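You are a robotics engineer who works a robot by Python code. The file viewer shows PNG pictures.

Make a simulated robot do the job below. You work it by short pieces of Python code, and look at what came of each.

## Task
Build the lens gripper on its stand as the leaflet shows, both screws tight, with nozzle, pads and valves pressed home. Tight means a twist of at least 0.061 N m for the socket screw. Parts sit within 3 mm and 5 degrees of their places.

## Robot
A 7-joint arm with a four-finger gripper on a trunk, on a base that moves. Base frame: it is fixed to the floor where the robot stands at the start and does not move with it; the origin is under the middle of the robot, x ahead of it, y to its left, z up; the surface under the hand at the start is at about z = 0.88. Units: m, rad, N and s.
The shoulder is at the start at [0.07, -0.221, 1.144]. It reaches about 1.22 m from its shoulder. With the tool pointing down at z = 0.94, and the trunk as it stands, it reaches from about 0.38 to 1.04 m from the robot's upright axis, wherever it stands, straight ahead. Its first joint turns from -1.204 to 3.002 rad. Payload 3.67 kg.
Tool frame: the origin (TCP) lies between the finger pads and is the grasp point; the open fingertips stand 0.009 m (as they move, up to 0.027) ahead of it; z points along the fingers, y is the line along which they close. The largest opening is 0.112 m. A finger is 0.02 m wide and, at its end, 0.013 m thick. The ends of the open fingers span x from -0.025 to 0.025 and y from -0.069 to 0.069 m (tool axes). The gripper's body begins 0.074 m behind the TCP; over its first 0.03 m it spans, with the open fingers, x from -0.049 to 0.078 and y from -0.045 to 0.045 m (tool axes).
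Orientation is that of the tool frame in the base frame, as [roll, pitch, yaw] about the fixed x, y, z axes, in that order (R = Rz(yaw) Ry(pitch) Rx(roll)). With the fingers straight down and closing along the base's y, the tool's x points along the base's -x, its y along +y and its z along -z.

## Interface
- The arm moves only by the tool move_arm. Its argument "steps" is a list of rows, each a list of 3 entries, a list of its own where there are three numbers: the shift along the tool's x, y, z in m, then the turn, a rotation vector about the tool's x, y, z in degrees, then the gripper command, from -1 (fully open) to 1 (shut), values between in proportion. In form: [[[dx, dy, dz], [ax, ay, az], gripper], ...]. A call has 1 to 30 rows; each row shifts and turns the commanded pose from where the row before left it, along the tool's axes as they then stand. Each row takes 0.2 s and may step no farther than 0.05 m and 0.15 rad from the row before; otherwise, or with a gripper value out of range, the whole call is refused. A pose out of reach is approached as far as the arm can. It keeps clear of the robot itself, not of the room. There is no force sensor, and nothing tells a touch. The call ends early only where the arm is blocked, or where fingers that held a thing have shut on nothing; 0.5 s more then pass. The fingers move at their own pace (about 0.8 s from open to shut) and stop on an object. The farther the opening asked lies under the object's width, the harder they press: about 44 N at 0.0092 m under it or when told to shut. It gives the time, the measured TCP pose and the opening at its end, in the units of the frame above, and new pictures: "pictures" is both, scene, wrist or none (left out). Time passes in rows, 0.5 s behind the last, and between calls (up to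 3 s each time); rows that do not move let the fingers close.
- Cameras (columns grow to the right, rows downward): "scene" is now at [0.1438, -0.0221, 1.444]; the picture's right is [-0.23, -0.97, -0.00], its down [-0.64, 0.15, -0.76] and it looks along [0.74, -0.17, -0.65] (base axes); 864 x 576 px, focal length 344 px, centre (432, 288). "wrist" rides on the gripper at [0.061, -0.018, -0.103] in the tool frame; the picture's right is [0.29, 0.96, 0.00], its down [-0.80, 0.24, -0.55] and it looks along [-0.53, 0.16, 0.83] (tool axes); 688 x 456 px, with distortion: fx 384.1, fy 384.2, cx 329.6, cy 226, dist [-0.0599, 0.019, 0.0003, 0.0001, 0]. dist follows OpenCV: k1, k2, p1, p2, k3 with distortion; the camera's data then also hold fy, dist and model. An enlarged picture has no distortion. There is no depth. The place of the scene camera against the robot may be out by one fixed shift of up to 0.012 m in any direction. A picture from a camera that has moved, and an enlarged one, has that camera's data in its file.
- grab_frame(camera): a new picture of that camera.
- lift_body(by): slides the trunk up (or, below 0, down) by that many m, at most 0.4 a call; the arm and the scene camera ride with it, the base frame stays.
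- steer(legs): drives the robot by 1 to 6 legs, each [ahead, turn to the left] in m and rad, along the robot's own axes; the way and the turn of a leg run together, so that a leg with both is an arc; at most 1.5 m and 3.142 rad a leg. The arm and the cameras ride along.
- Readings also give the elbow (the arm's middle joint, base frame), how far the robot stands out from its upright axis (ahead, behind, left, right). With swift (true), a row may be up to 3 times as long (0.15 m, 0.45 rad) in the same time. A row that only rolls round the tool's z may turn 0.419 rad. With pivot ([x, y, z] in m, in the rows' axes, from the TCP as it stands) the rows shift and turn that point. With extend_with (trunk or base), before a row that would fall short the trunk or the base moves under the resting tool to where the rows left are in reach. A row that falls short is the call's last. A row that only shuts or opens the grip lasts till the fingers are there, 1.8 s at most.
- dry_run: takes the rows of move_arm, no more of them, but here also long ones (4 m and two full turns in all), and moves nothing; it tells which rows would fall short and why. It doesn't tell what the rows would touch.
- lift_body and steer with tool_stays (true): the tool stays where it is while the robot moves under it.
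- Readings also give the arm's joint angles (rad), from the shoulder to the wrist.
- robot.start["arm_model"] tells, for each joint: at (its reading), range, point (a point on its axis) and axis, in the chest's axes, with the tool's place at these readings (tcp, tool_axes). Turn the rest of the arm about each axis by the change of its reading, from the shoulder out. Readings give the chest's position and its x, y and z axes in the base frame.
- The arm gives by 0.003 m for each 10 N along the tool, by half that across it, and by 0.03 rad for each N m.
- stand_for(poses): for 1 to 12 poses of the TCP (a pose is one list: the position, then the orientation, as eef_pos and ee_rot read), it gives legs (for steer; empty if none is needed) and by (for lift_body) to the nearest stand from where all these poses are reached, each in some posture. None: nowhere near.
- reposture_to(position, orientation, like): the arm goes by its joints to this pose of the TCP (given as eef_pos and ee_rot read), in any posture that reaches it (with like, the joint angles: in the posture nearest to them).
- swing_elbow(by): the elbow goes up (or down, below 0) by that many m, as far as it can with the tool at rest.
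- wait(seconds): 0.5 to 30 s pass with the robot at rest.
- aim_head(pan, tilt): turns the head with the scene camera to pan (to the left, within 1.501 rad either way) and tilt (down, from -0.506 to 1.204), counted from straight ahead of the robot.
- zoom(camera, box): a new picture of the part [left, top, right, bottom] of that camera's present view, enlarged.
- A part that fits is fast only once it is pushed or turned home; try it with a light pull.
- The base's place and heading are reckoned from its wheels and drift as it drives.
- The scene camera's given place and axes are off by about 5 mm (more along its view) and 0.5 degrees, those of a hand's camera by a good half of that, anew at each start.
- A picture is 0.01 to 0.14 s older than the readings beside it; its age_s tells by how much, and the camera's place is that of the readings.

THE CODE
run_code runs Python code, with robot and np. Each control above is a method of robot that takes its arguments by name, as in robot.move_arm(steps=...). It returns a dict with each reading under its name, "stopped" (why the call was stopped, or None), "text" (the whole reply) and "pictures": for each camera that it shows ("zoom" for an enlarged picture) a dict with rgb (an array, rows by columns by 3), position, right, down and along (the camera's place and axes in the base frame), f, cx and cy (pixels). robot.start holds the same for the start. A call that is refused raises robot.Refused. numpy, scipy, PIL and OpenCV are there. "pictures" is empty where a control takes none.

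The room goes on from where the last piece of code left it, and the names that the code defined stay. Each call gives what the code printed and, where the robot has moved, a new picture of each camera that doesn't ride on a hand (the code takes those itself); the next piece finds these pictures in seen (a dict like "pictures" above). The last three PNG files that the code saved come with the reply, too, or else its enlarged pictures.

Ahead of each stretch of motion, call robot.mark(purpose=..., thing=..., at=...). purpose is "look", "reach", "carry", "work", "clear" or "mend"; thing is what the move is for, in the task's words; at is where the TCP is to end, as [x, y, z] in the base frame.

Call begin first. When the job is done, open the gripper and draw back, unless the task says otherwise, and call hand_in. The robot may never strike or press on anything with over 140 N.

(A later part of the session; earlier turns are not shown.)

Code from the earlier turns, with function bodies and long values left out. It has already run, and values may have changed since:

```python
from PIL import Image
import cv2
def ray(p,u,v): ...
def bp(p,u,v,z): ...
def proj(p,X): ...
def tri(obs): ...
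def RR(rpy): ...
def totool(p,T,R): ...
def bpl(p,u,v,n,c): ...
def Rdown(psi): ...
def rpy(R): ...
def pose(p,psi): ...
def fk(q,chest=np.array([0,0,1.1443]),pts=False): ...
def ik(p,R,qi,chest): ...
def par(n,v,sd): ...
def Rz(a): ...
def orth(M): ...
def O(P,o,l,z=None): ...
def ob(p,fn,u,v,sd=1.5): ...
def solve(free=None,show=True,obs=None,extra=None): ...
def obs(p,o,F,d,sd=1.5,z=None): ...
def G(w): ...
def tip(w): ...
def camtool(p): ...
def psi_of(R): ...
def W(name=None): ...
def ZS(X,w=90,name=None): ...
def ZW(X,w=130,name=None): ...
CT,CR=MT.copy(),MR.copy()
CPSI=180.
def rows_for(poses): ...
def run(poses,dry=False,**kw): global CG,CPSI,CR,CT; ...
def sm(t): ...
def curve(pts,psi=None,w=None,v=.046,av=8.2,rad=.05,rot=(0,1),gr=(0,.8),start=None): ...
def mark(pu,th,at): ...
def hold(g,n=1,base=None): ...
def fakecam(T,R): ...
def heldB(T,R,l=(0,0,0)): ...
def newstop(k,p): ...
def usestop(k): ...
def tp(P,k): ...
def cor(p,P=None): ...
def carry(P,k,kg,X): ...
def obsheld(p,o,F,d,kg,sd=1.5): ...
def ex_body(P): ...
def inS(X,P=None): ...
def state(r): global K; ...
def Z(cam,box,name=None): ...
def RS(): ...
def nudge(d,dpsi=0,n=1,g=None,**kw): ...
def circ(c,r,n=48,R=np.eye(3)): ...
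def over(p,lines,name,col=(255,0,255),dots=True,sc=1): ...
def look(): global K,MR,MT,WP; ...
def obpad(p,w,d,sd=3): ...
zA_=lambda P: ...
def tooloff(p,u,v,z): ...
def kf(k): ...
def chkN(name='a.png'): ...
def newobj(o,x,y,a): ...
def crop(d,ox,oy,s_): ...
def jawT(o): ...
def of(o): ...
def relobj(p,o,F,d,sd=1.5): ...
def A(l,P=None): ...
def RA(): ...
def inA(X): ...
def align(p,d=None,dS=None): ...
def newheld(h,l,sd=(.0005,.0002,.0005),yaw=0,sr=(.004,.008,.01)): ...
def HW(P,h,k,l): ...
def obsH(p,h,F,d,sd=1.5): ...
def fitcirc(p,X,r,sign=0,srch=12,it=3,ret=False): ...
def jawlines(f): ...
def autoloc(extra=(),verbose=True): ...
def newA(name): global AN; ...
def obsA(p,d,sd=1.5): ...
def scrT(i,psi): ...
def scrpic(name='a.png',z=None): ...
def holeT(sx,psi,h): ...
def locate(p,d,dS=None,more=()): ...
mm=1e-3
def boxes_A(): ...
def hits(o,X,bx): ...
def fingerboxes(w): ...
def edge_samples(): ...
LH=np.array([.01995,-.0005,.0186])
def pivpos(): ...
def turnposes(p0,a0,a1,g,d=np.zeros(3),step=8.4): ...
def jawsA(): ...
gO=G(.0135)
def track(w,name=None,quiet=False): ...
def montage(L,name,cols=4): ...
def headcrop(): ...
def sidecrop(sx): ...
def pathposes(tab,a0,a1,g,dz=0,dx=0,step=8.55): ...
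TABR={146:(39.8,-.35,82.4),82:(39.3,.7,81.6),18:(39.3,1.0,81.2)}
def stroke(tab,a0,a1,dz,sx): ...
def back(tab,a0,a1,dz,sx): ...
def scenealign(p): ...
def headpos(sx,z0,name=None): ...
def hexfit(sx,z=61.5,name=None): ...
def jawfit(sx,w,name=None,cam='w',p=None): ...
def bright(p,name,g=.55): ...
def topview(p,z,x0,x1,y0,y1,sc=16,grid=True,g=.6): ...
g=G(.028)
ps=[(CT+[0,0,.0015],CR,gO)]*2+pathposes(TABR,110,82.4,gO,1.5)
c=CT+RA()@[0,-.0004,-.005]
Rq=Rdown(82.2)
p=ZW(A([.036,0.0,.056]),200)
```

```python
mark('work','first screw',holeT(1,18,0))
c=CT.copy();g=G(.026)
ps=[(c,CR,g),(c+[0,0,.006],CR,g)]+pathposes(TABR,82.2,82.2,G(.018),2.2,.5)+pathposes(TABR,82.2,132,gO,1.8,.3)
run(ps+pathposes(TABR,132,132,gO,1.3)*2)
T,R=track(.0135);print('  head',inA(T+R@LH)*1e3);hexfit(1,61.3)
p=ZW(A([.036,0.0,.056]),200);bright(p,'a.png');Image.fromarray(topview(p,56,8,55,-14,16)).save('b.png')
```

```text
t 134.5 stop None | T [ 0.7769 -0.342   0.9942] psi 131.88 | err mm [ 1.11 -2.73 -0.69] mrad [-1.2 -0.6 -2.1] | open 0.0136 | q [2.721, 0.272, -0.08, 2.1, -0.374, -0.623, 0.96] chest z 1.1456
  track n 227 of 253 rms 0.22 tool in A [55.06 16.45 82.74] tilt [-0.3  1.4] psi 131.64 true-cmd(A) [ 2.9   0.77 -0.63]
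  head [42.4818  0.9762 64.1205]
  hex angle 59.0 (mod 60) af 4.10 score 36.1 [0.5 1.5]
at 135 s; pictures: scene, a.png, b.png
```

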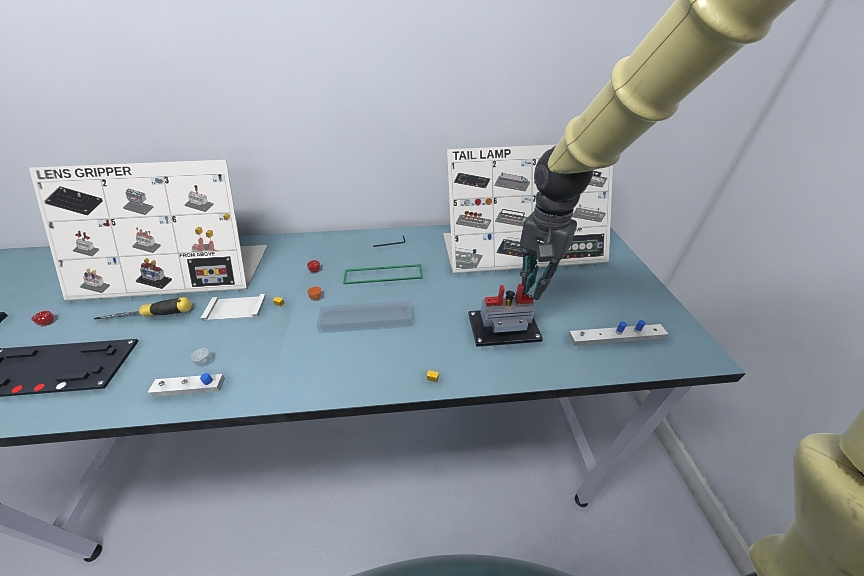

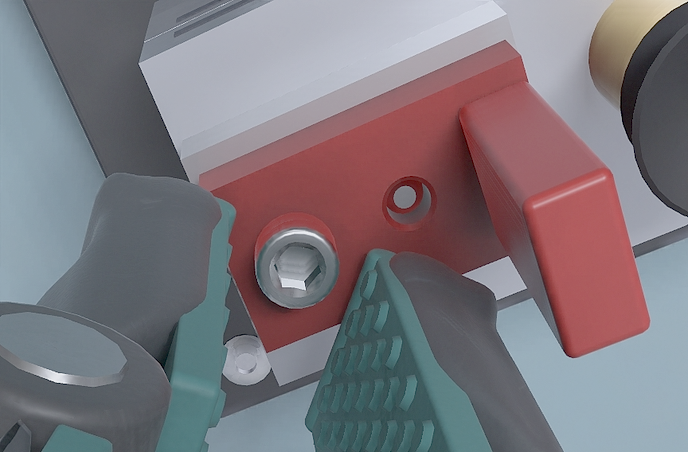

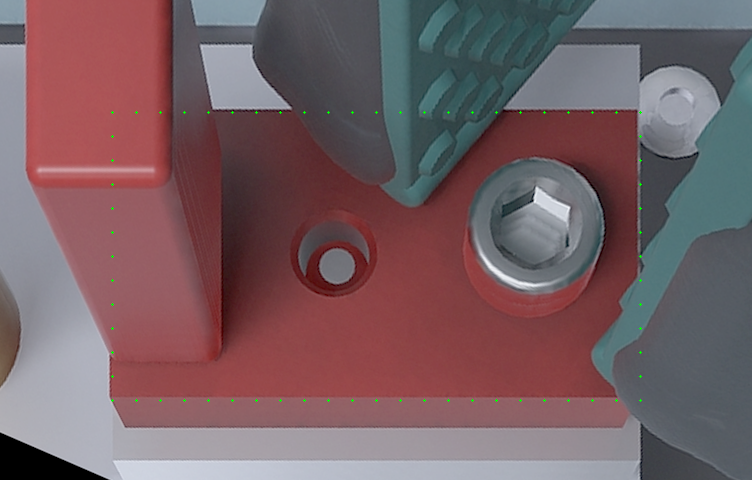

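```python
c=CT+RA()@[-.0011,-.0007,0]
run([(c,CR,gO),(c,CR,1.)])
T,R=track(.0085);print('  head',inA(T+R@LH)*1e3)
HC=[headcrop()];SCp=[sidecrop(1)]
run([(c+[0,0,-d],CR,1.) for d in(.0035,.0065,.0065)])
T,R=track(.0085);print('  head',inA(T+R@LH)*1e3)
HC.append(headcrop());SCp.append(sidecrop(1))
montage([cv2.resize(a,None,fx=2,fy=2,interpolation=cv2.INTER_CUBIC) for a in HC+SCp],'a.png',2)
```

```text
t 135.2 stop None | T [ 0.7765 -0.341   0.9946] psi 131.86 | err mm [ 1.28 -2.93 -0.23] mrad [-1.2  0.  -2.4] | open 0.0085 | q [2.721, 0.271, -0.08, 2.101, -0.374, -0.621, 0.96] chest z 1.1456
  track n 229 of 255 rms 0.22 tool in A [54.08 15.97 82.29] tilt [-0.3  1.1] psi 131.80 true-cmd(A) [ 3.02  0.99 -1.08]
  head [41.5496  0.4606 63.6757]
t 135.9 stop None | T [ 0.7755 -0.341   0.9946] psi 131.80 | err mm [ 0.27 -2.93  6.2 ] mrad [-1.6 -0.2 -3.4] | open 0.008 | q [2.717, 0.272, -0.08, 2.1, -0.372, -0.623, 0.958] chest z 1.1446
  track n 233 of 259 rms 0.23 tool in A [54.05 15.98 82.3 ] tilt [-0.8  0.8] psi 131.87 true-cmd(A) [2.99 1.   5.43]
  head [41.5253  0.4445 63.6948]
at 136 s; pictures: scene, a.png
```

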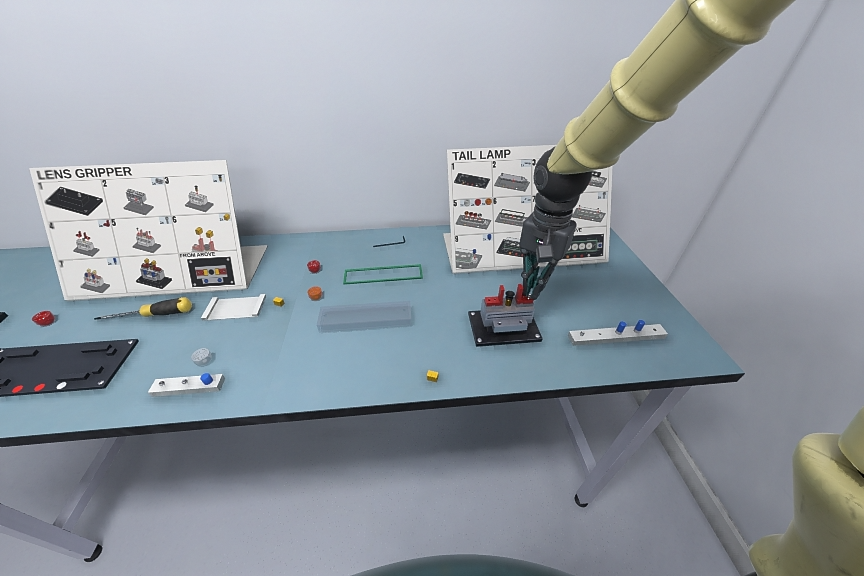

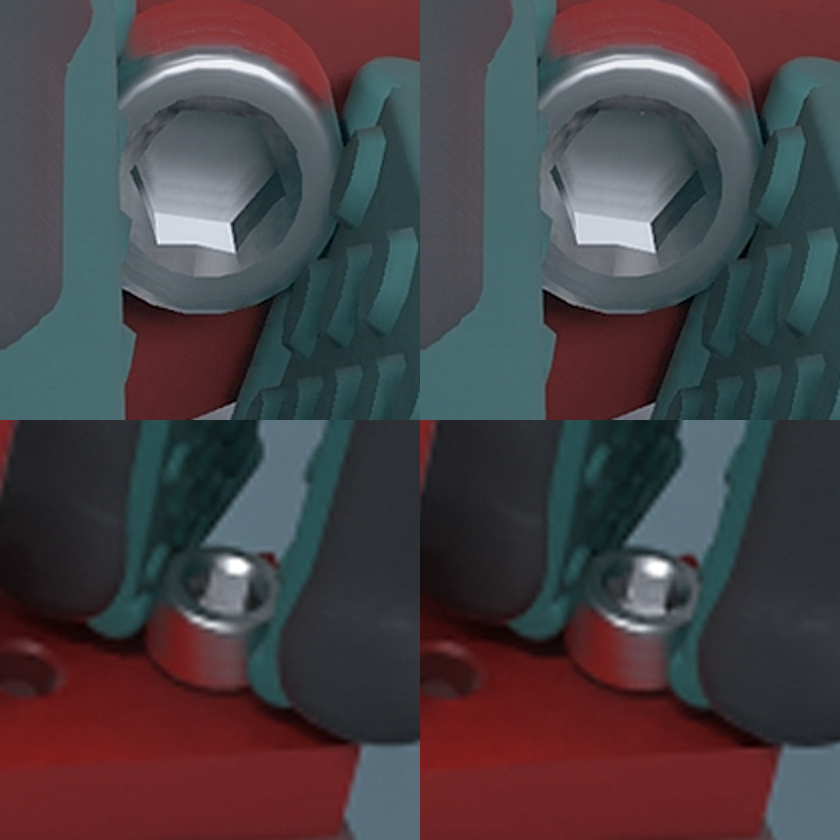

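```python
TAB2={132:(38.7,-.3,82.6),82:(39.0,.5,82.2),18:(39.3,.9,81.6)}
run(pathposes(TAB2,132,132,1.)+pathposes(TAB2,132,12,1.))
T,R=track(.0085);print('  head',inA(T+R@LH)*1e3);hexfit(1,61.1)
HC.append(headcrop());montage([cv2.resize(a,None,fx=2,fy=2,interpolation=cv2.INTER_CUBIC) for a in HC[-2:]],'a.png',2)
p=ZW(A([.033,0.0,.056]),200);Image.fromarray(topview(p,56,8,55,-14,16)).save('b.png')
```

```text
t 139.5 stop None | T [ 0.7419 -0.3307  0.994 ] psi 11.77 | err mm [-1.52 -1.78  0.89] mrad [-3.7 -0.5 -4. ] | open 0.008 | q [2.672, -0.154, -0.344, 2.185, 0.508, -0.609, 2.26] chest z 1.1448
  track n 277 of 304 rms 0.28 tool in A [ 48.08 -19.48  82.02] tilt [5.  5.9] psi 11.52 true-cmd(A) [ 1.71 -1.72  0.42]
  head [41.0695 -0.7206 63.4912]
  hex angle 1.5 (mod 60) af 4.10 score 32.0 [0. 1.]
at 140 s; pictures: scene, a.png, b.png
```

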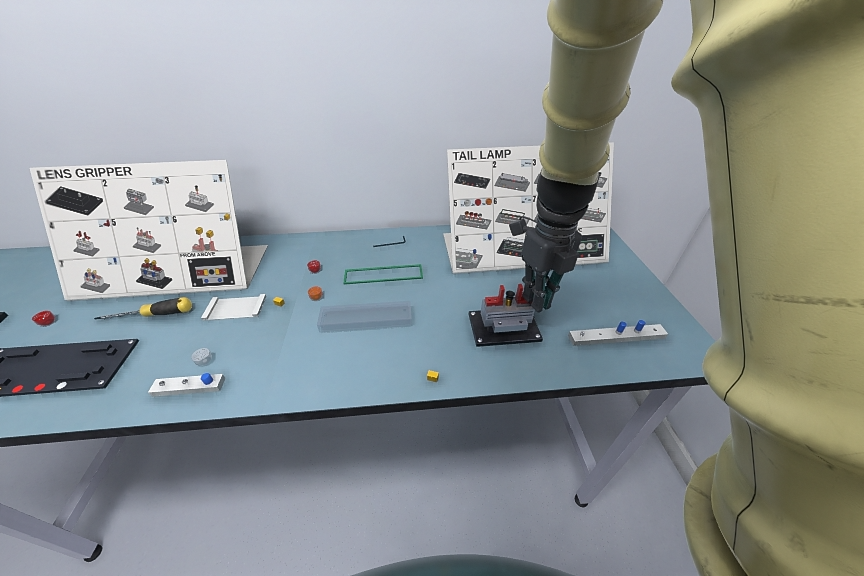

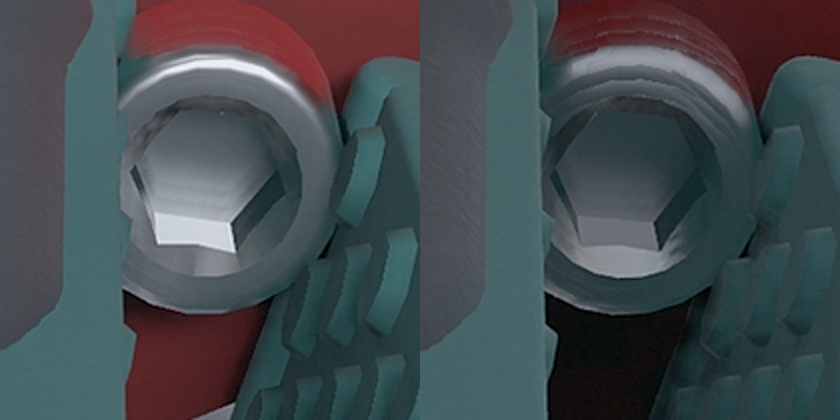

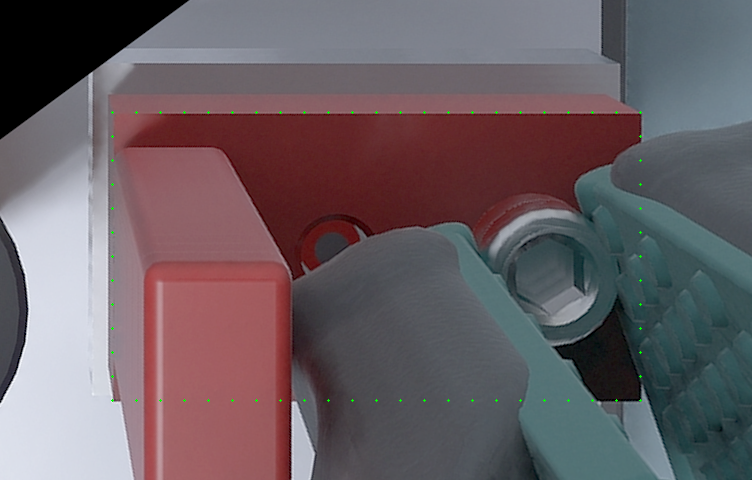

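```python
TAB2={146:(39.2,-.1,82.4),132:(38.9,-.1,82.4),82:(39.0,.5,82.0),18:(39.3,.9,81.4)}
run(pathposes(TAB2,12,12,gO,1.3,.8)*2+pathposes(TAB2,12,135,gO,1.5,.4))
T,R=track(.0135);print('  head',inA(T+R@LH)*1e3);h0=hexfit(1,61.1);HC=[headcrop()];SCp=[sidecrop(1)]
def tighten(tab,a0,angs,sx,h0,z=61.1,dz=0):
    a=a0;first=True
    for b in angs:
        run((pathposes(tab,a,a,1.,dz)*2 if first else [])+pathposes(tab,a,b,1.,dz));first=False
        T,R=track(.0085);h=hexfit(sx,z);HC.append(headcrop());turned=(h0-h+10)%60-10;print('  head',inA(T+R@LH)*1e3,'hand',a-b,'screw',turned)
        if turned<12: return True,h
        a,h0=b,h
    return False,h
print(tighten(TAB2,135,(95,55,15),1,h0))
montage(HC+SCp,'a.png')
p=ZW(A([.033,0.0,.056]),200);Image.fromarray(topview(p,56,8,55,-14,16)).save('b.png')
```

```text
t 143.4 stop None | T [ 0.7767 -0.3412  0.9942] psi 135.12 | err mm [ 0.5  -2.85 -1.24] mrad [1.5 3.5 2. ] | open 0.014 | q [2.721, 0.286, -0.068, 2.096, -0.396, -0.635, 0.927] chest z 1.1436
  track n 281 of 306 rms 0.24 tool in A [53.8  16.34 82.59] tilt [-4.  -3.2] psi 134.79 true-cmd(A) [ 2.63  0.35 -1.31]
  head [42.0218  0.1148 64.0844]
  hex angle 2.0 (mod 60) af 4.10 score 37.1 [0.5 1. ]
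t 145.1 stop None | T [ 0.7647 -0.3461  0.9934] psi 94.82 | err mm [ 0.33 -2.12 -0.22] mrad [-3.6 -2.9 -3.2] | open 0.008 | q [2.721, 0.145, -0.176, 2.128, -0.113, -0.574, 1.361] chest z 1.1429
  track n 218 of 257 rms 0.43 tool in A [60.92  4.83 82.09] tilt [1.1 3.4] psi 94.85 true-cmd(A) [ 2.57 -0.25 -0.01]
  hex angle 24.0 (mod 60) af 4.10 score 38.0 [0.5 0. ]
  head [41.5932  0.0105 63.4523] hand 40 screw 38.0
t 146.5 stop None | T [ 0.7508 -0.3438  0.9931] psi 55.09 | err mm [-0.63 -3.04 -0.18] mrad [ 3.6 -1.1  1.7] | open 0.008 | q [2.705, 0.012, -0.26, 2.157, 0.19, -0.567, 1.775] chest z 1.1445
  track n 176 of 221 rms 0.21 tool in A [59.44 -9.1  81.86] tilt [-2.8  2.3] psi 54.92 true-cmd(A) [ 2.42 -0.94  0.11]
  hex angle 46.0 (mod 60) af 4.10 score 35.7 [ 0. -1.]
  head [41.4127 -0.3815 63.3275] hand 40 screw 38.0
t 147.9 stop None | T [ 0.7422 -0.3323  0.9936] psi 15.15 | err mm [-1.49 -2.4   0.71] mrad [1.1 2.7 2.6] | open 0.008 | q [2.677, -0.131, -0.333, 2.18, 0.469, -0.609, 2.234] chest z 1.1446
  track n 271 of 319 rms 0.33 tool in A [ 49.1  -18.83  81.86] tilt [0.2 3.5] psi 14.48 true-cmd(A) [ 1.76 -1.46  0.46]
  hex angle 7.0 (mod 60) af 4.10 score 34.0 [ 0. -1.]
  head [41.0453 -0.5019 63.3275] hand 40 screw 39.0
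(False, np.float64(7.0))
at 148 s; pictures: scene, a.png, b.png
```

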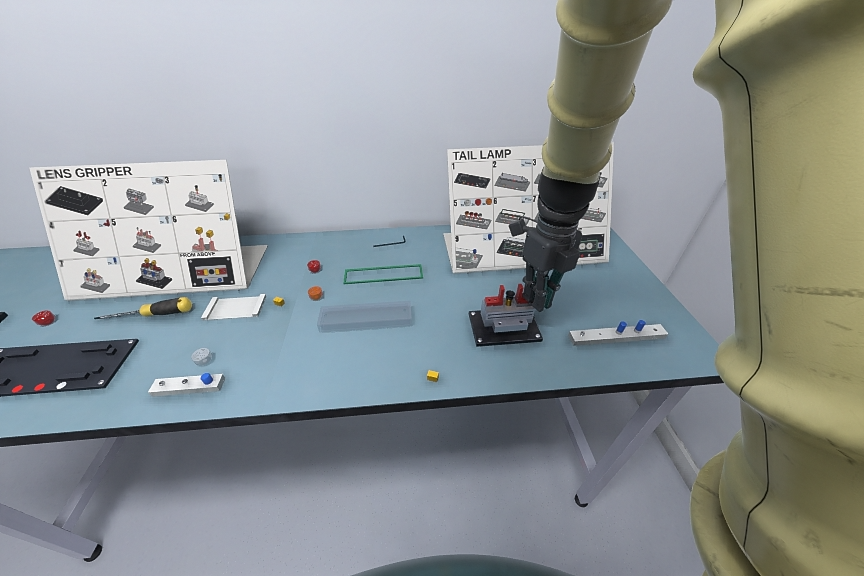

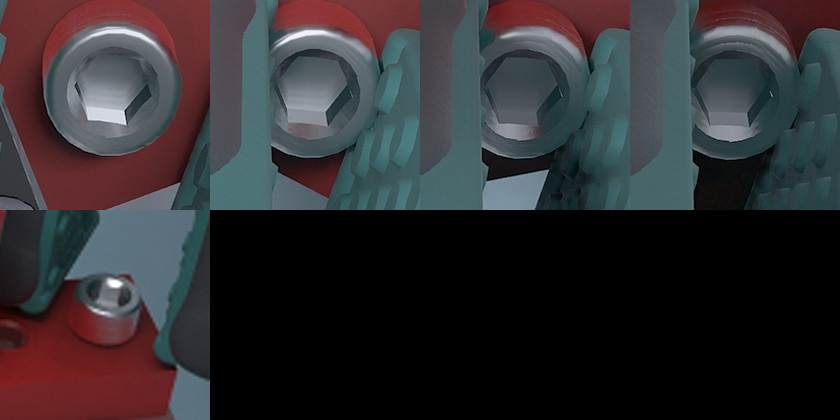

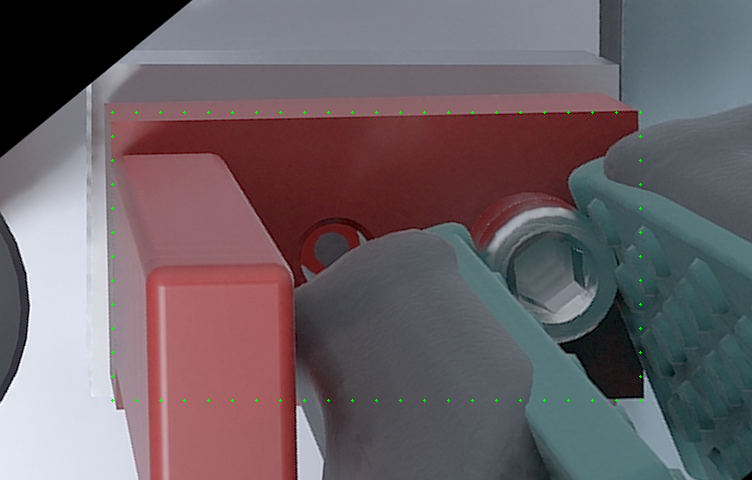

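```python
def cycle(tab,a0,a1,sx,z,dz=0):
    run(pathposes(tab,CPSI,CPSI,gO,dz+1.3,.8*sx)*2+pathposes(tab,CPSI,a0,gO,dz+1.6,.4*sx))
    T,R=track(.0135);print('  head',inA(T+R@LH)*1e3);h0=hexfit(sx,z);HC.append(headcrop());SCp.append(sidecrop(sx));headpos(sx,z,'c.png')
    run(pathposes(tab,a0,a0,gO,dz)+pathposes(tab,a0,a0,1.,dz)+pathposes(tab,a0,a1+30,1.,dz));track(.0085,quiet=True);h1=hexfit(sx,z);HC.append(headcrop())
    run(pathposes(tab,a1+30,a1,1.,dz));T,R=track(.0085);h2=hexfit(sx,z);HC.append(headcrop())
    t1,t2=(h0-h1)%60,(h1-h2+15)%60-15;print('  ==> first part',t1,'(mod 60, hand',a0-a1-30,') last 30:',t2);return t2
HC=[];SCp=[]
t2=cycle(TAB2,135,15,1,61.5)
montage(HC+SCp,'a.png')
p=ZW(A([.033,0.0,.056]),200);Image.fromarray(topview(p,56,8,55,-14,16)).save('b.png')
```

```text
t 151.9 stop None | T [ 0.7771 -0.34    0.9961] psi 135.15 | err mm [ 0.9  -1.68  0.6 ] mrad [-4.  -3.1  2.6] | open 0.0136 | q [2.721, 0.278, -0.072, 2.098, -0.391, -0.628, 0.922] chest z 1.1436
  track n 283 of 304 rms 0.29 tool in A [53.18 16.89 84.12] tilt [0.1 4. ] psi 134.46 true-cmd(A) [2.02 0.9  0.12]
  head [41.3917  0.8645 65.4525]
  hex angle 6.5 (mod 60) af 4.10 score 35.9 [-0.5 -3. ]
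  head top [40.1  -1.09 63.11] on axis z 61.94 [0.99 0.43 0.95 0.61 0.  ] [1.  0.5]
t 155.1 stop None | T [ 0.748  -0.3413  0.9923] psi 44.85 | err mm [-0.85 -2.62 -0.82] mrad [-0.6 -3.4 -2.7] | open 0.0074 | q [2.7, -0.021, -0.278, 2.168, 0.26, -0.565, 1.894] chest z 1.1439
  hex angle 47.0 (mod 60) af 4.10 score 34.9 [-1.  -4.5]
t 156.4 stop None | T [ 0.7426 -0.3331  0.9929] psi 15.03 | err mm [-1.08 -3.14  0.02] mrad [-0.4  0.   0.5] | open 0.0072 | q [2.677, -0.134, -0.337, 2.183, 0.482, -0.604, 2.222] chest z 1.1434
  track n 254 of 319 rms 0.39 tool in A [ 49.27 -19.13  80.69] tilt [1.  2.1] psi 14.33 true-cmd(A) [ 1.93 -1.77 -0.71]
  hex angle 18.5 (mod 60) af 4.02 score 35.2 [ 0.5 -3.5]
  ==> first part 19.5 (mod 60, hand 90 ) last 30: 28.5
at 156 s; pictures: scene, c.png, a.png, b.png
```

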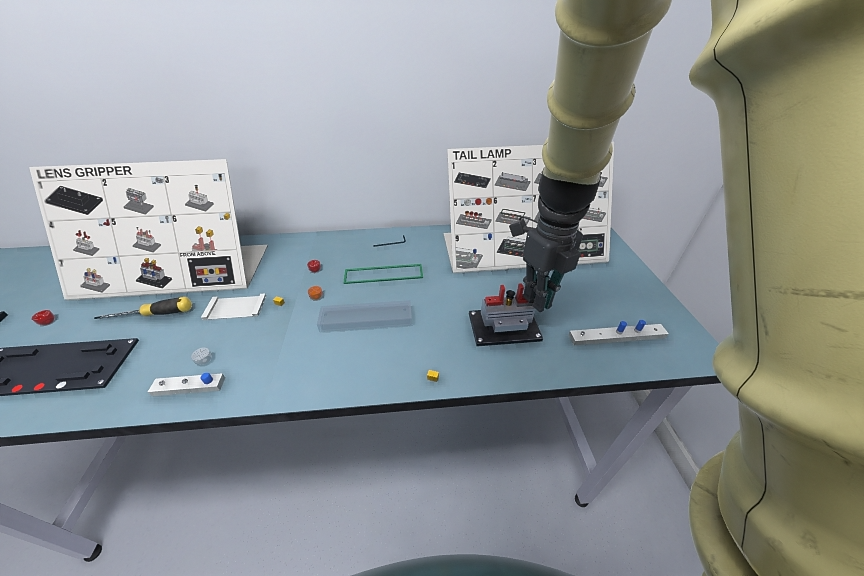

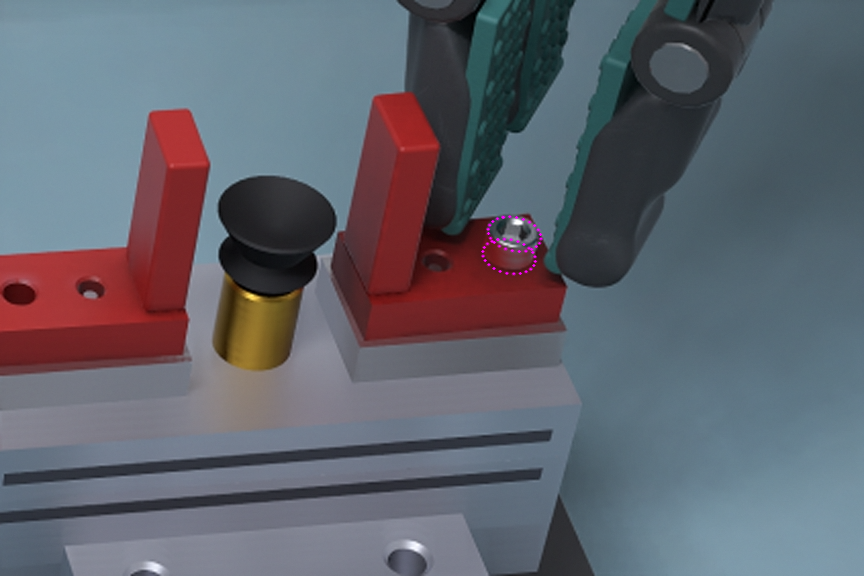

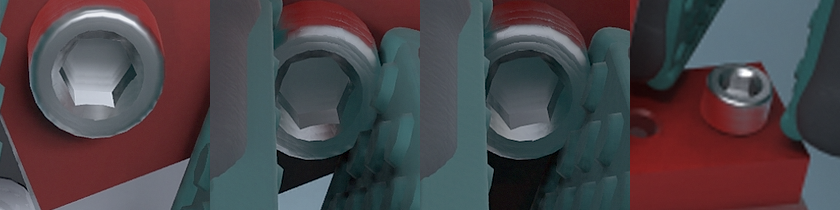

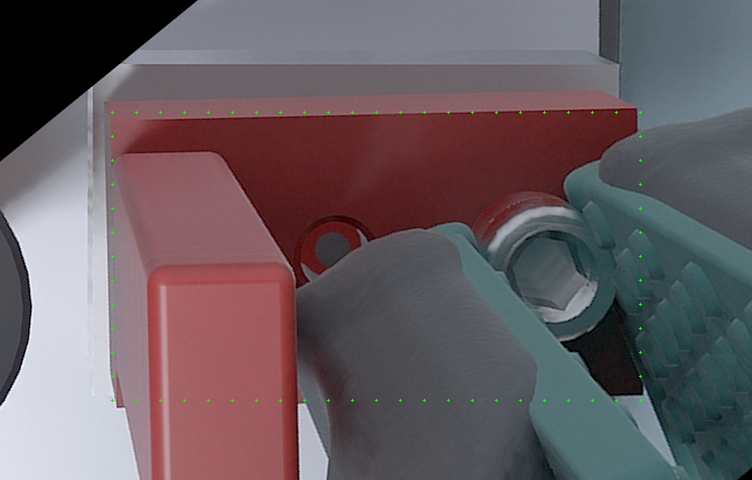

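```python
TAB2={146:(39.1,-.3,82.0),132:(38.8,-.4,82.0),82:(38.7,.6,81.7),18:(39.1,1.4,81.3)}
HC=[];SCp=[]
for i in range(3):
    t2=cycle(TAB2,135,15,1,61.3)
    if t2<18: break
montage(HC+SCp,'a.png',3)
p=ZW(A([.033,0.0,.056]),200);Image.fromarray(topview(p,56,8,55,-14,16)).save('b.png')
```

```text
t 160.3 stop None | T [ 0.7756 -0.34    0.9957] psi 134.90 | err mm [-0.33 -1.8   0.57] mrad [-3.4  2.4 -1.7] | open 0.0135 | q [2.719, 0.278, -0.072, 2.101, -0.391, -0.628, 0.927] chest z 1.1441
  track n 292 of 315 rms 0.31 tool in A [52.44 15.74 82.63] tilt [-1.3 -0.9] psi 134.70 true-cmd(A) [ 1.38  0.03 -0.97]
  head [40.6932 -0.4243 64.0539]
  hex angle 20.5 (mod 60) af 4.10 score 28.9 [-1. -3.]
  head top [40.12 -0.5  60.89] on axis z 60.14 [0.92 0.52 1.01 0.66 0.14] [0.5  0.25]
t 163.5 stop None | T [ 0.7481 -0.3407  0.9927] psi 44.87 | err mm [-1.06 -2.26 -0.25] mrad [ 1.  -0.9 -2.3] | open 0.0069 | q [2.698, -0.024, -0.281, 2.166, 0.267, -0.569, 1.885] chest z 1.1448
  hex angle 52.5 (mod 60) af 4.02 score 36.6 [-0.5 -5. ]
t 164.6 stop None | T [ 0.742  -0.3311  0.992 ] psi 15.09 | err mm [-2.23 -1.31 -0.81] mrad [-1.2  4.6  1.5] | open 0.0069 | q [2.674, -0.136, -0.337, 2.178, 0.478, -0.611, 2.227] chest z 1.1447
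  track n 271 of 323 rms 0.33 tool in A [ 48.87 -18.21  81.2 ] tilt [ 3.3 -1.3] psi 14.66 true-cmd(A) [ 1.74 -1.34 -0.1 ]
  hex angle 22.5 (mod 60) af 4.02 score 35.0 [-0.5 -5. ]
  ==> first part 28.0 (mod 60, hand 90 ) last 30: 30.0
t 168.5 stop None | T [ 0.7747 -0.3389  0.9941] psi 134.96 | err mm [-1.26 -0.74 -1.05] mrad [-2.4  3.9 -0.8] | open 0.0129 | q [2.721, 0.288, -0.066, 2.1, -0.408, -0.635, 0.939] chest z 1.1445
  track n 285 of 305 rms 0.27 tool in A [53.33 15.56 82.06] tilt [ 2.7 -2.4] psi 134.58 true-cmd(A) [ 2.27 -0.15 -1.54]
  head [41.6202 -0.6096 63.4705]
  hex angle 20.0 (mod 60) af 4.02 score 28.6 [ 0.  -4.5]
  head top [40.16 -1.34 62.65] on axis z 61.32 [0.98 0.41 0.94 0.58 0.09] [-1.    0.75]
t 171.6 stop None | T [ 0.7483 -0.3412  0.9943] psi 45.67 | err mm [-0.91 -2.68  1.32] mrad [-1.   4.4 11.7] | open 0.0083 | q [2.697, -0.026, -0.283, 2.162, 0.264, -0.576, 1.876] chest z 1.145
  hex angle 15.5 (mod 60) af 4.02 score 37.4 [-1. -6.]
t 172.7 stop None | T [ 0.743  -0.3326  0.9932] psi 15.20 | err mm [-1.19 -2.79  0.44] mrad [1.9 1.9 3.5] | open 0.0076 | q [2.676, -0.136, -0.339, 2.182, 0.482, -0.609, 2.22] chest z 1.1441
  track n 268 of 322 rms 0.30 tool in A [ 49.43 -19.46  81.31] tilt [ 2.  11.2] psi 14.99 true-cmd(A) [ 2.29 -2.6   0.01]
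  hex angle 15.0 (mod 60) af 4.02 score 33.9 [-1. -5.]
  ==> first part 4.5 (mod 60, hand 90 ) last 30: 0.5
at 173 s; pictures: scene, c.png, a.png, b.png
```

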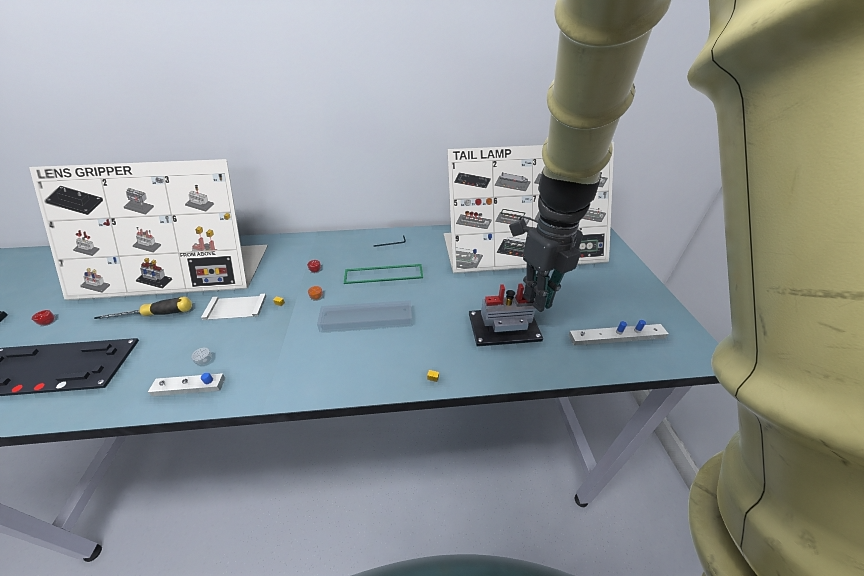

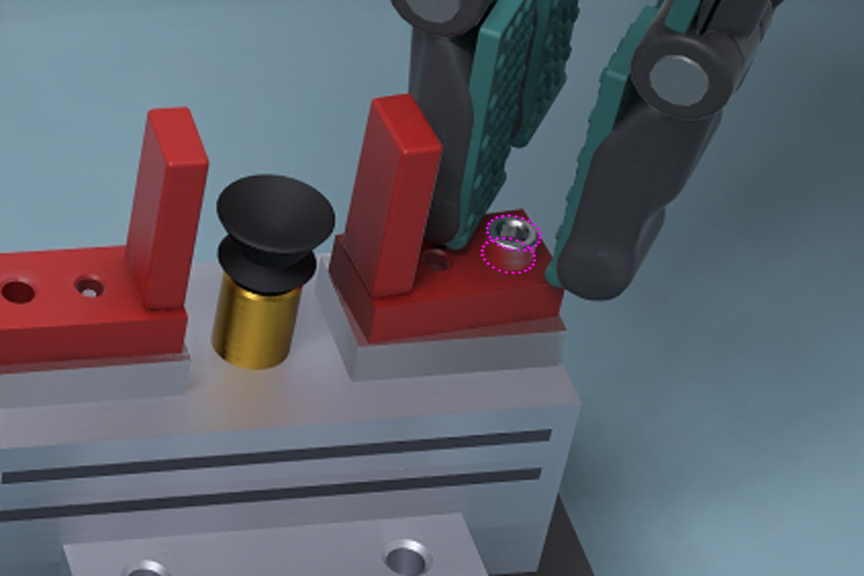

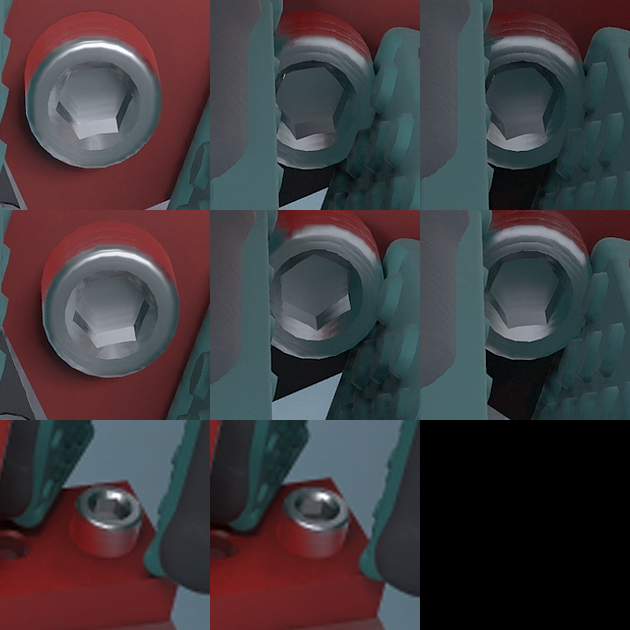

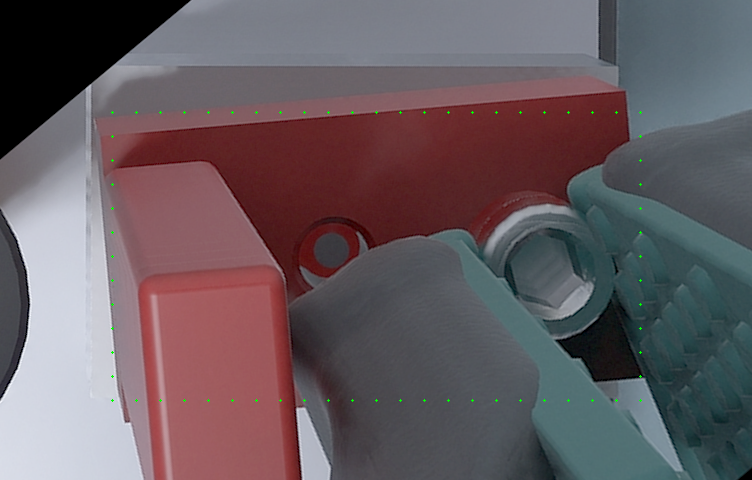

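```python
mark('mend','first red finger',A([.054,0,.078]))
run(pathposes(TAB2,15,100,1.,0.3))
T,R=track(.0085);hexfit(1,61.2)
g=G(.028)
ps=[(CT+[0,0,.001],CR,gO),(CT+[0,0,.003],CR,gO)]+pathposes(TAB2,100,82.2,g,2.5)
c=ps[-1][0]+RA()@[-.0064,-.0002,0];Rq=ps[-1][1];c2=c.copy();c2[2]=A([0,0,.0781])[2]
run(ps+[(c,Rq,g),(c2,Rq,G(.026)),(c2,Rq,G(.026)),(c2,Rq,G(.013))])
T,R=track(.018);hexfit(1,61.2)
p=ZW(A([.036,0.0,.056]),200);Image.fromarray(topview(p,56,8,55,-14,16)).save('b.png')
```

```text
t 175.0 stop None | T [ 0.7665 -0.3467  0.994 ] psi 100.05 | err mm [ 0.46 -3.29  0.4 ] mrad [-0.7  1.1  0.9] | open 0.0076 | q [2.716, 0.164, -0.164, 2.119, -0.148, -0.586, 1.302] chest z 1.1444
  track n 195 of 253 rms 0.31 tool in A [61.25  6.72 81.36] tilt [-4.2 -1.2] psi 99.62 true-cmd(A) [ 3.62  0.07 -0.75]
  hex angle 46.0 (mod 60) af 4.10 score 34.8 [-7.5 -8. ]
t 177.6 stop None | T [ 0.7592 -0.3407  0.9876] psi 82.27 | err mm [-1.77 -3.4  -2.01] mrad [1.  4.6 1.2] | open 0.0181 | q [2.705, 0.098, -0.197, 2.138, -0.009, -0.562, 1.496] chest z 1.1453
  track n 228 of 289 rms 0.32 tool in A [55.41  0.13 75.59] tilt [2.7 6.8] psi 81.80 true-cmd(A) [ 3.16 -0.6  -2.51]
  hex angle 42.0 (mod 60) af 4.02 score 36.3 [-0.5 -9. ]
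at 178 s; pictures: scene, b.png
```

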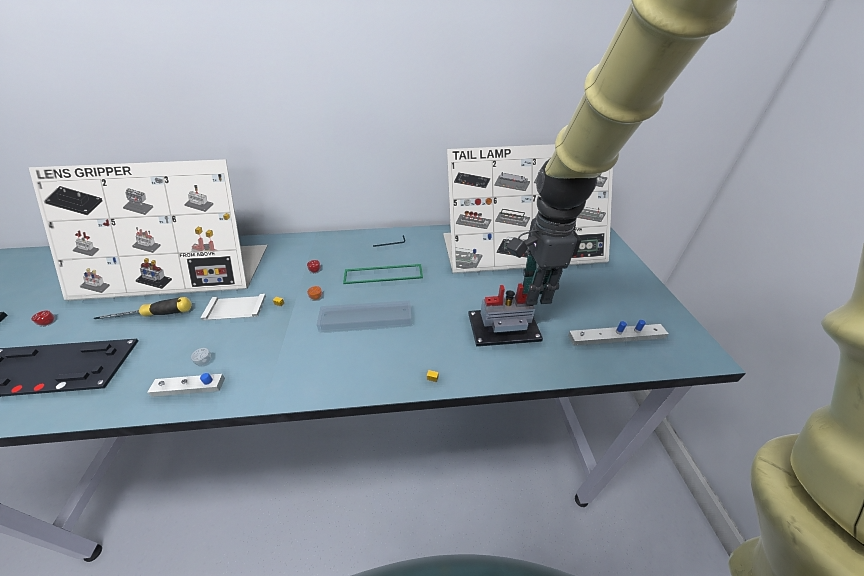

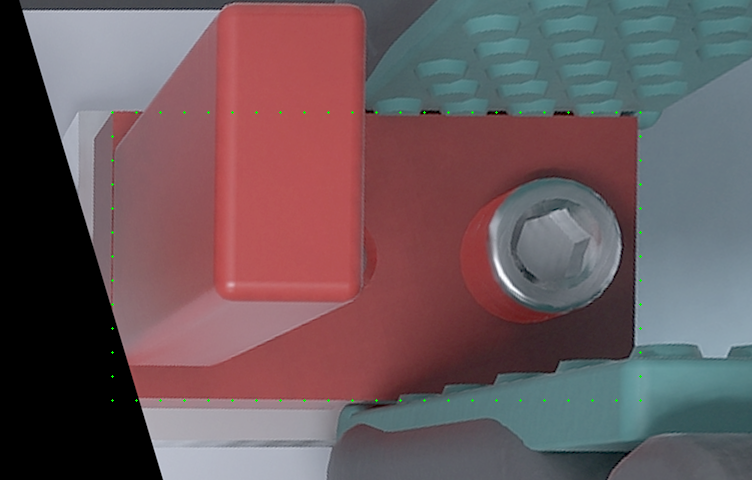

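```python
mark('work','first screw',holeT(1,15,0))
c=CT.copy();g=G(.026)
TAB2={146:(38.7,-.3,82.6),132:(38.4,-.4,82.6),82:(38.2,.6,82.1),18:(38.9,1.5,81.4)}
ps=[(c,CR,g),(c+[0,0,.007],CR,g)]+pathposes(TAB2,82.2,82.2,G(.018),3.5,.5)+pathposes(TAB2,82.2,135,gO,3,.3)
run(ps+pathposes(TAB2,135,135,gO,1.2))
T,R=track(.0135);print('  head',inA(T+R@LH)*1e3);h0=hexfit(1,61.2)
p=ZW(A([.036,0.0,.056]),200);Image.fromarray(topview(p,56,8,55,-14,16)).save('b.png')
```

```text
t 180.5 stop None | T [ 0.777  -0.3404  0.9942] psi 135.20 | err mm [ 0.92 -3.05 -1.09] mrad [3.9 3.2 3.4] | open 0.0131 | q [2.719, 0.29, -0.066, 2.096, -0.4, -0.637, 0.927] chest z 1.1456
  track n 285 of 308 rms 0.29 tool in A [52.57 16.76 82.98] tilt [-7.  -3.5] psi 134.80 true-cmd(A) [ 2.3   1.05 -0.82]
  head [40.7411  0.5275 64.5219]
  hex angle 44.0 (mod 60) af 4.10 score 36.5 [-0.5 -3.5]
at 181 s; pictures: scene, b.png
```

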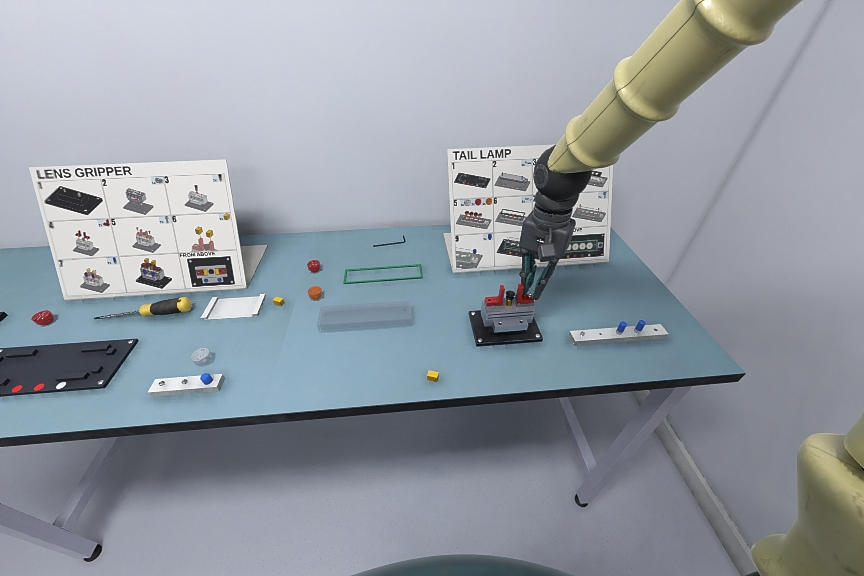

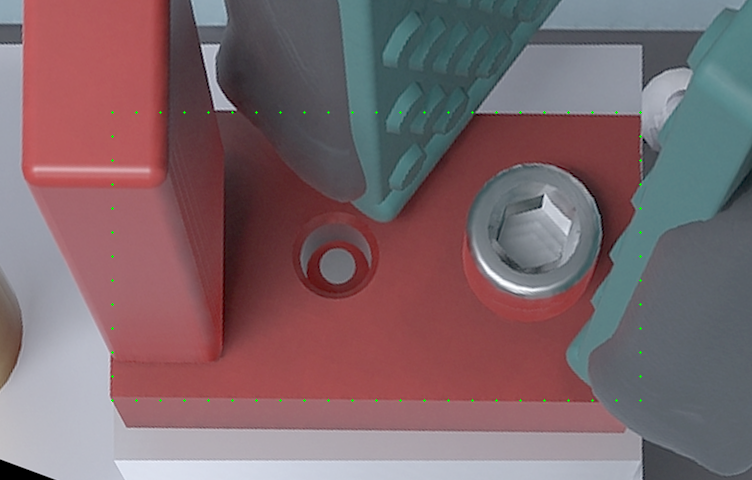

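```python
TAB2[132]=(38.6,-.8,82.9);TAB2[146]=(38.8,-.8,82.9)
run(pathposes(TAB2,135,135,gO)+pathposes(TAB2,135,135,1.)*2+pathposes(TAB2,135,33,1.));track(.0085,quiet=True);h1=hexfit(1,61.1);HC=[headcrop()]
run(pathposes(TAB2,33,13,1.));T,R=track(.0085);h2=hexfit(1,61.1);HC.append(headcrop());print(h0,h1,h2)
montage(HC,'a.png',2)
p=ZW(A([.033,0.0,.056]),200);Image.fromarray(topview(p,56,8,55,-14,16)).save('b.png')
```

```text
t 184.1 stop None | T [ 0.7476 -0.3373  0.9934] psi 32.84 | err mm [ 0.85 -2.16  0.32] mrad [ 2.2  2.1 -2.7] | open 0.0079 | q [2.69, -0.065, -0.3, 2.166, 0.346, -0.588, 2.03] chest z 1.1456
  hex angle 28.0 (mod 60) af 4.02 score 26.2 [11.5  5.5]
t 185.1 stop None | T [ 0.7448 -0.3327  0.9942] psi 13.24 | err mm [ 0.69 -3.77  1.33] mrad [-1.8  3.1  4.2] | open 0.0078 | q [2.67, -0.147, -0.342, 2.175, 0.496, -0.618, 2.246] chest z 1.1431
  track n 157 of 303 rms 0.66 tool in A [ 48.83 -13.96  82.9 ] tilt [-1.3 -1. ] psi 14.26 true-cmd(A) [2.54 3.07 1.5 ]
  hex angle 25.0 (mod 60) af 4.48 score 16.9 [-14.5  15.5]
44.0 28.0 25.0
at 185 s; pictures: scene, a.png, b.png
```

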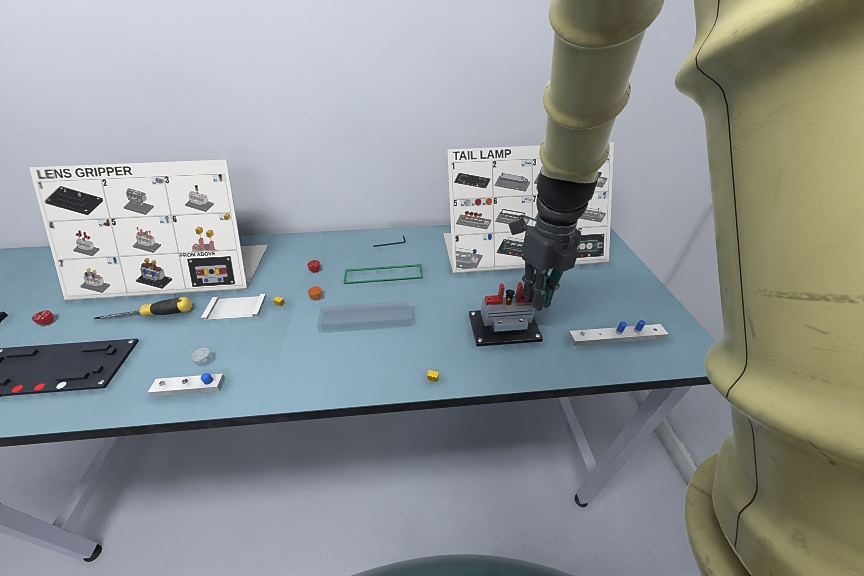

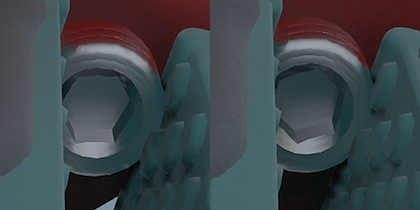

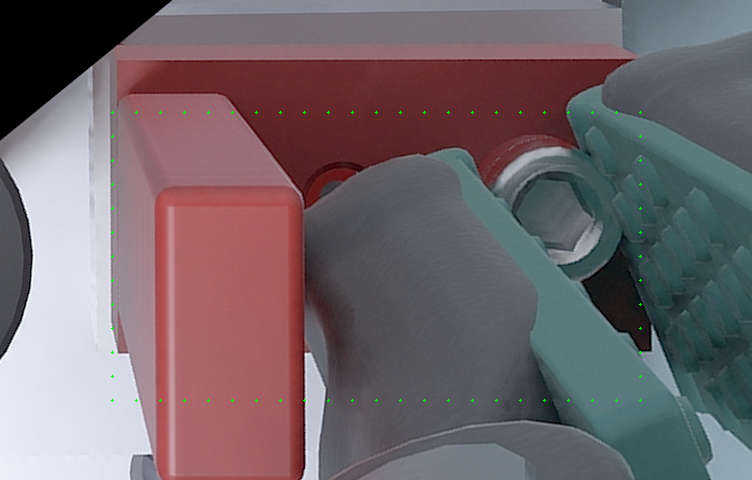

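```python
sR6=ZS(A([.005,0,.04]),110);over(sR6,jawsA(),'a.png',col=(0,255,0));W('b.png');
```

```text
at 185 s; pictures: a.png, b.png
```

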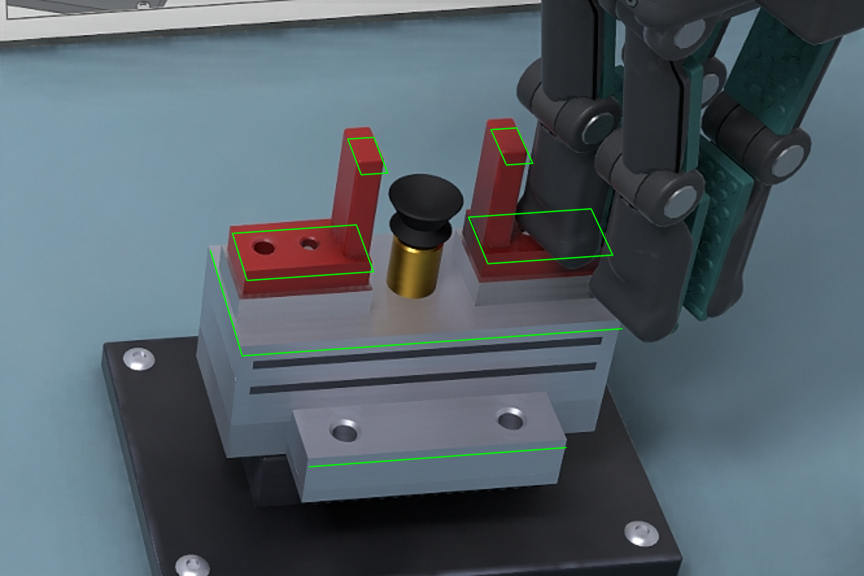

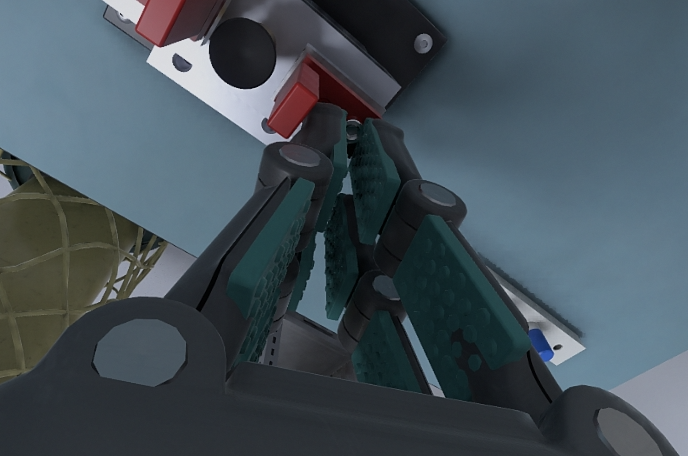

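```python
c=CT+RA()@[.0003,-.002,0]
mark('clear','first screw',c+[0,0,.04])
run([(c,CR,1.),(c+RA()@[.0005,0,.001],CR,gO),(c+RA()@[.001,0,.003],CR,gO)])
T,R=track(.0135);h2=hexfit(1,61.1)
p=ZW(A([.033,0.0,.056]),200);Image.fromarray(topview(p,56,8,55,-14,16)).save('b.png')
sR6=ZS(A([.005,0,.04]),110);over(sR6,jawsA(),'a.png',col=(0,255,0))
```

```text
t 186.1 stop None | T [ 0.7422 -0.3345  0.9954] psi 13.03 | err mm [ 0.19 -4.49 -0.52] mrad [-5.9  1.6  0.6] | open 0.0134 | q [2.674, -0.152, -0.346, 2.18, 0.496, -0.614, 2.246] chest z 1.145
  track n 255 of 310 rms 0.29 tool in A [ 51.05 -18.33  83.08] tilt [ 6.3 -0.6] psi 12.58 true-cmd(A) [ 3.46  0.7  -1.32]
  hex angle 25.0 (mod 60) af 4.02 score 35.7 [-0.5 -3.5]
at 186 s; pictures: scene, b.png, a.png
```

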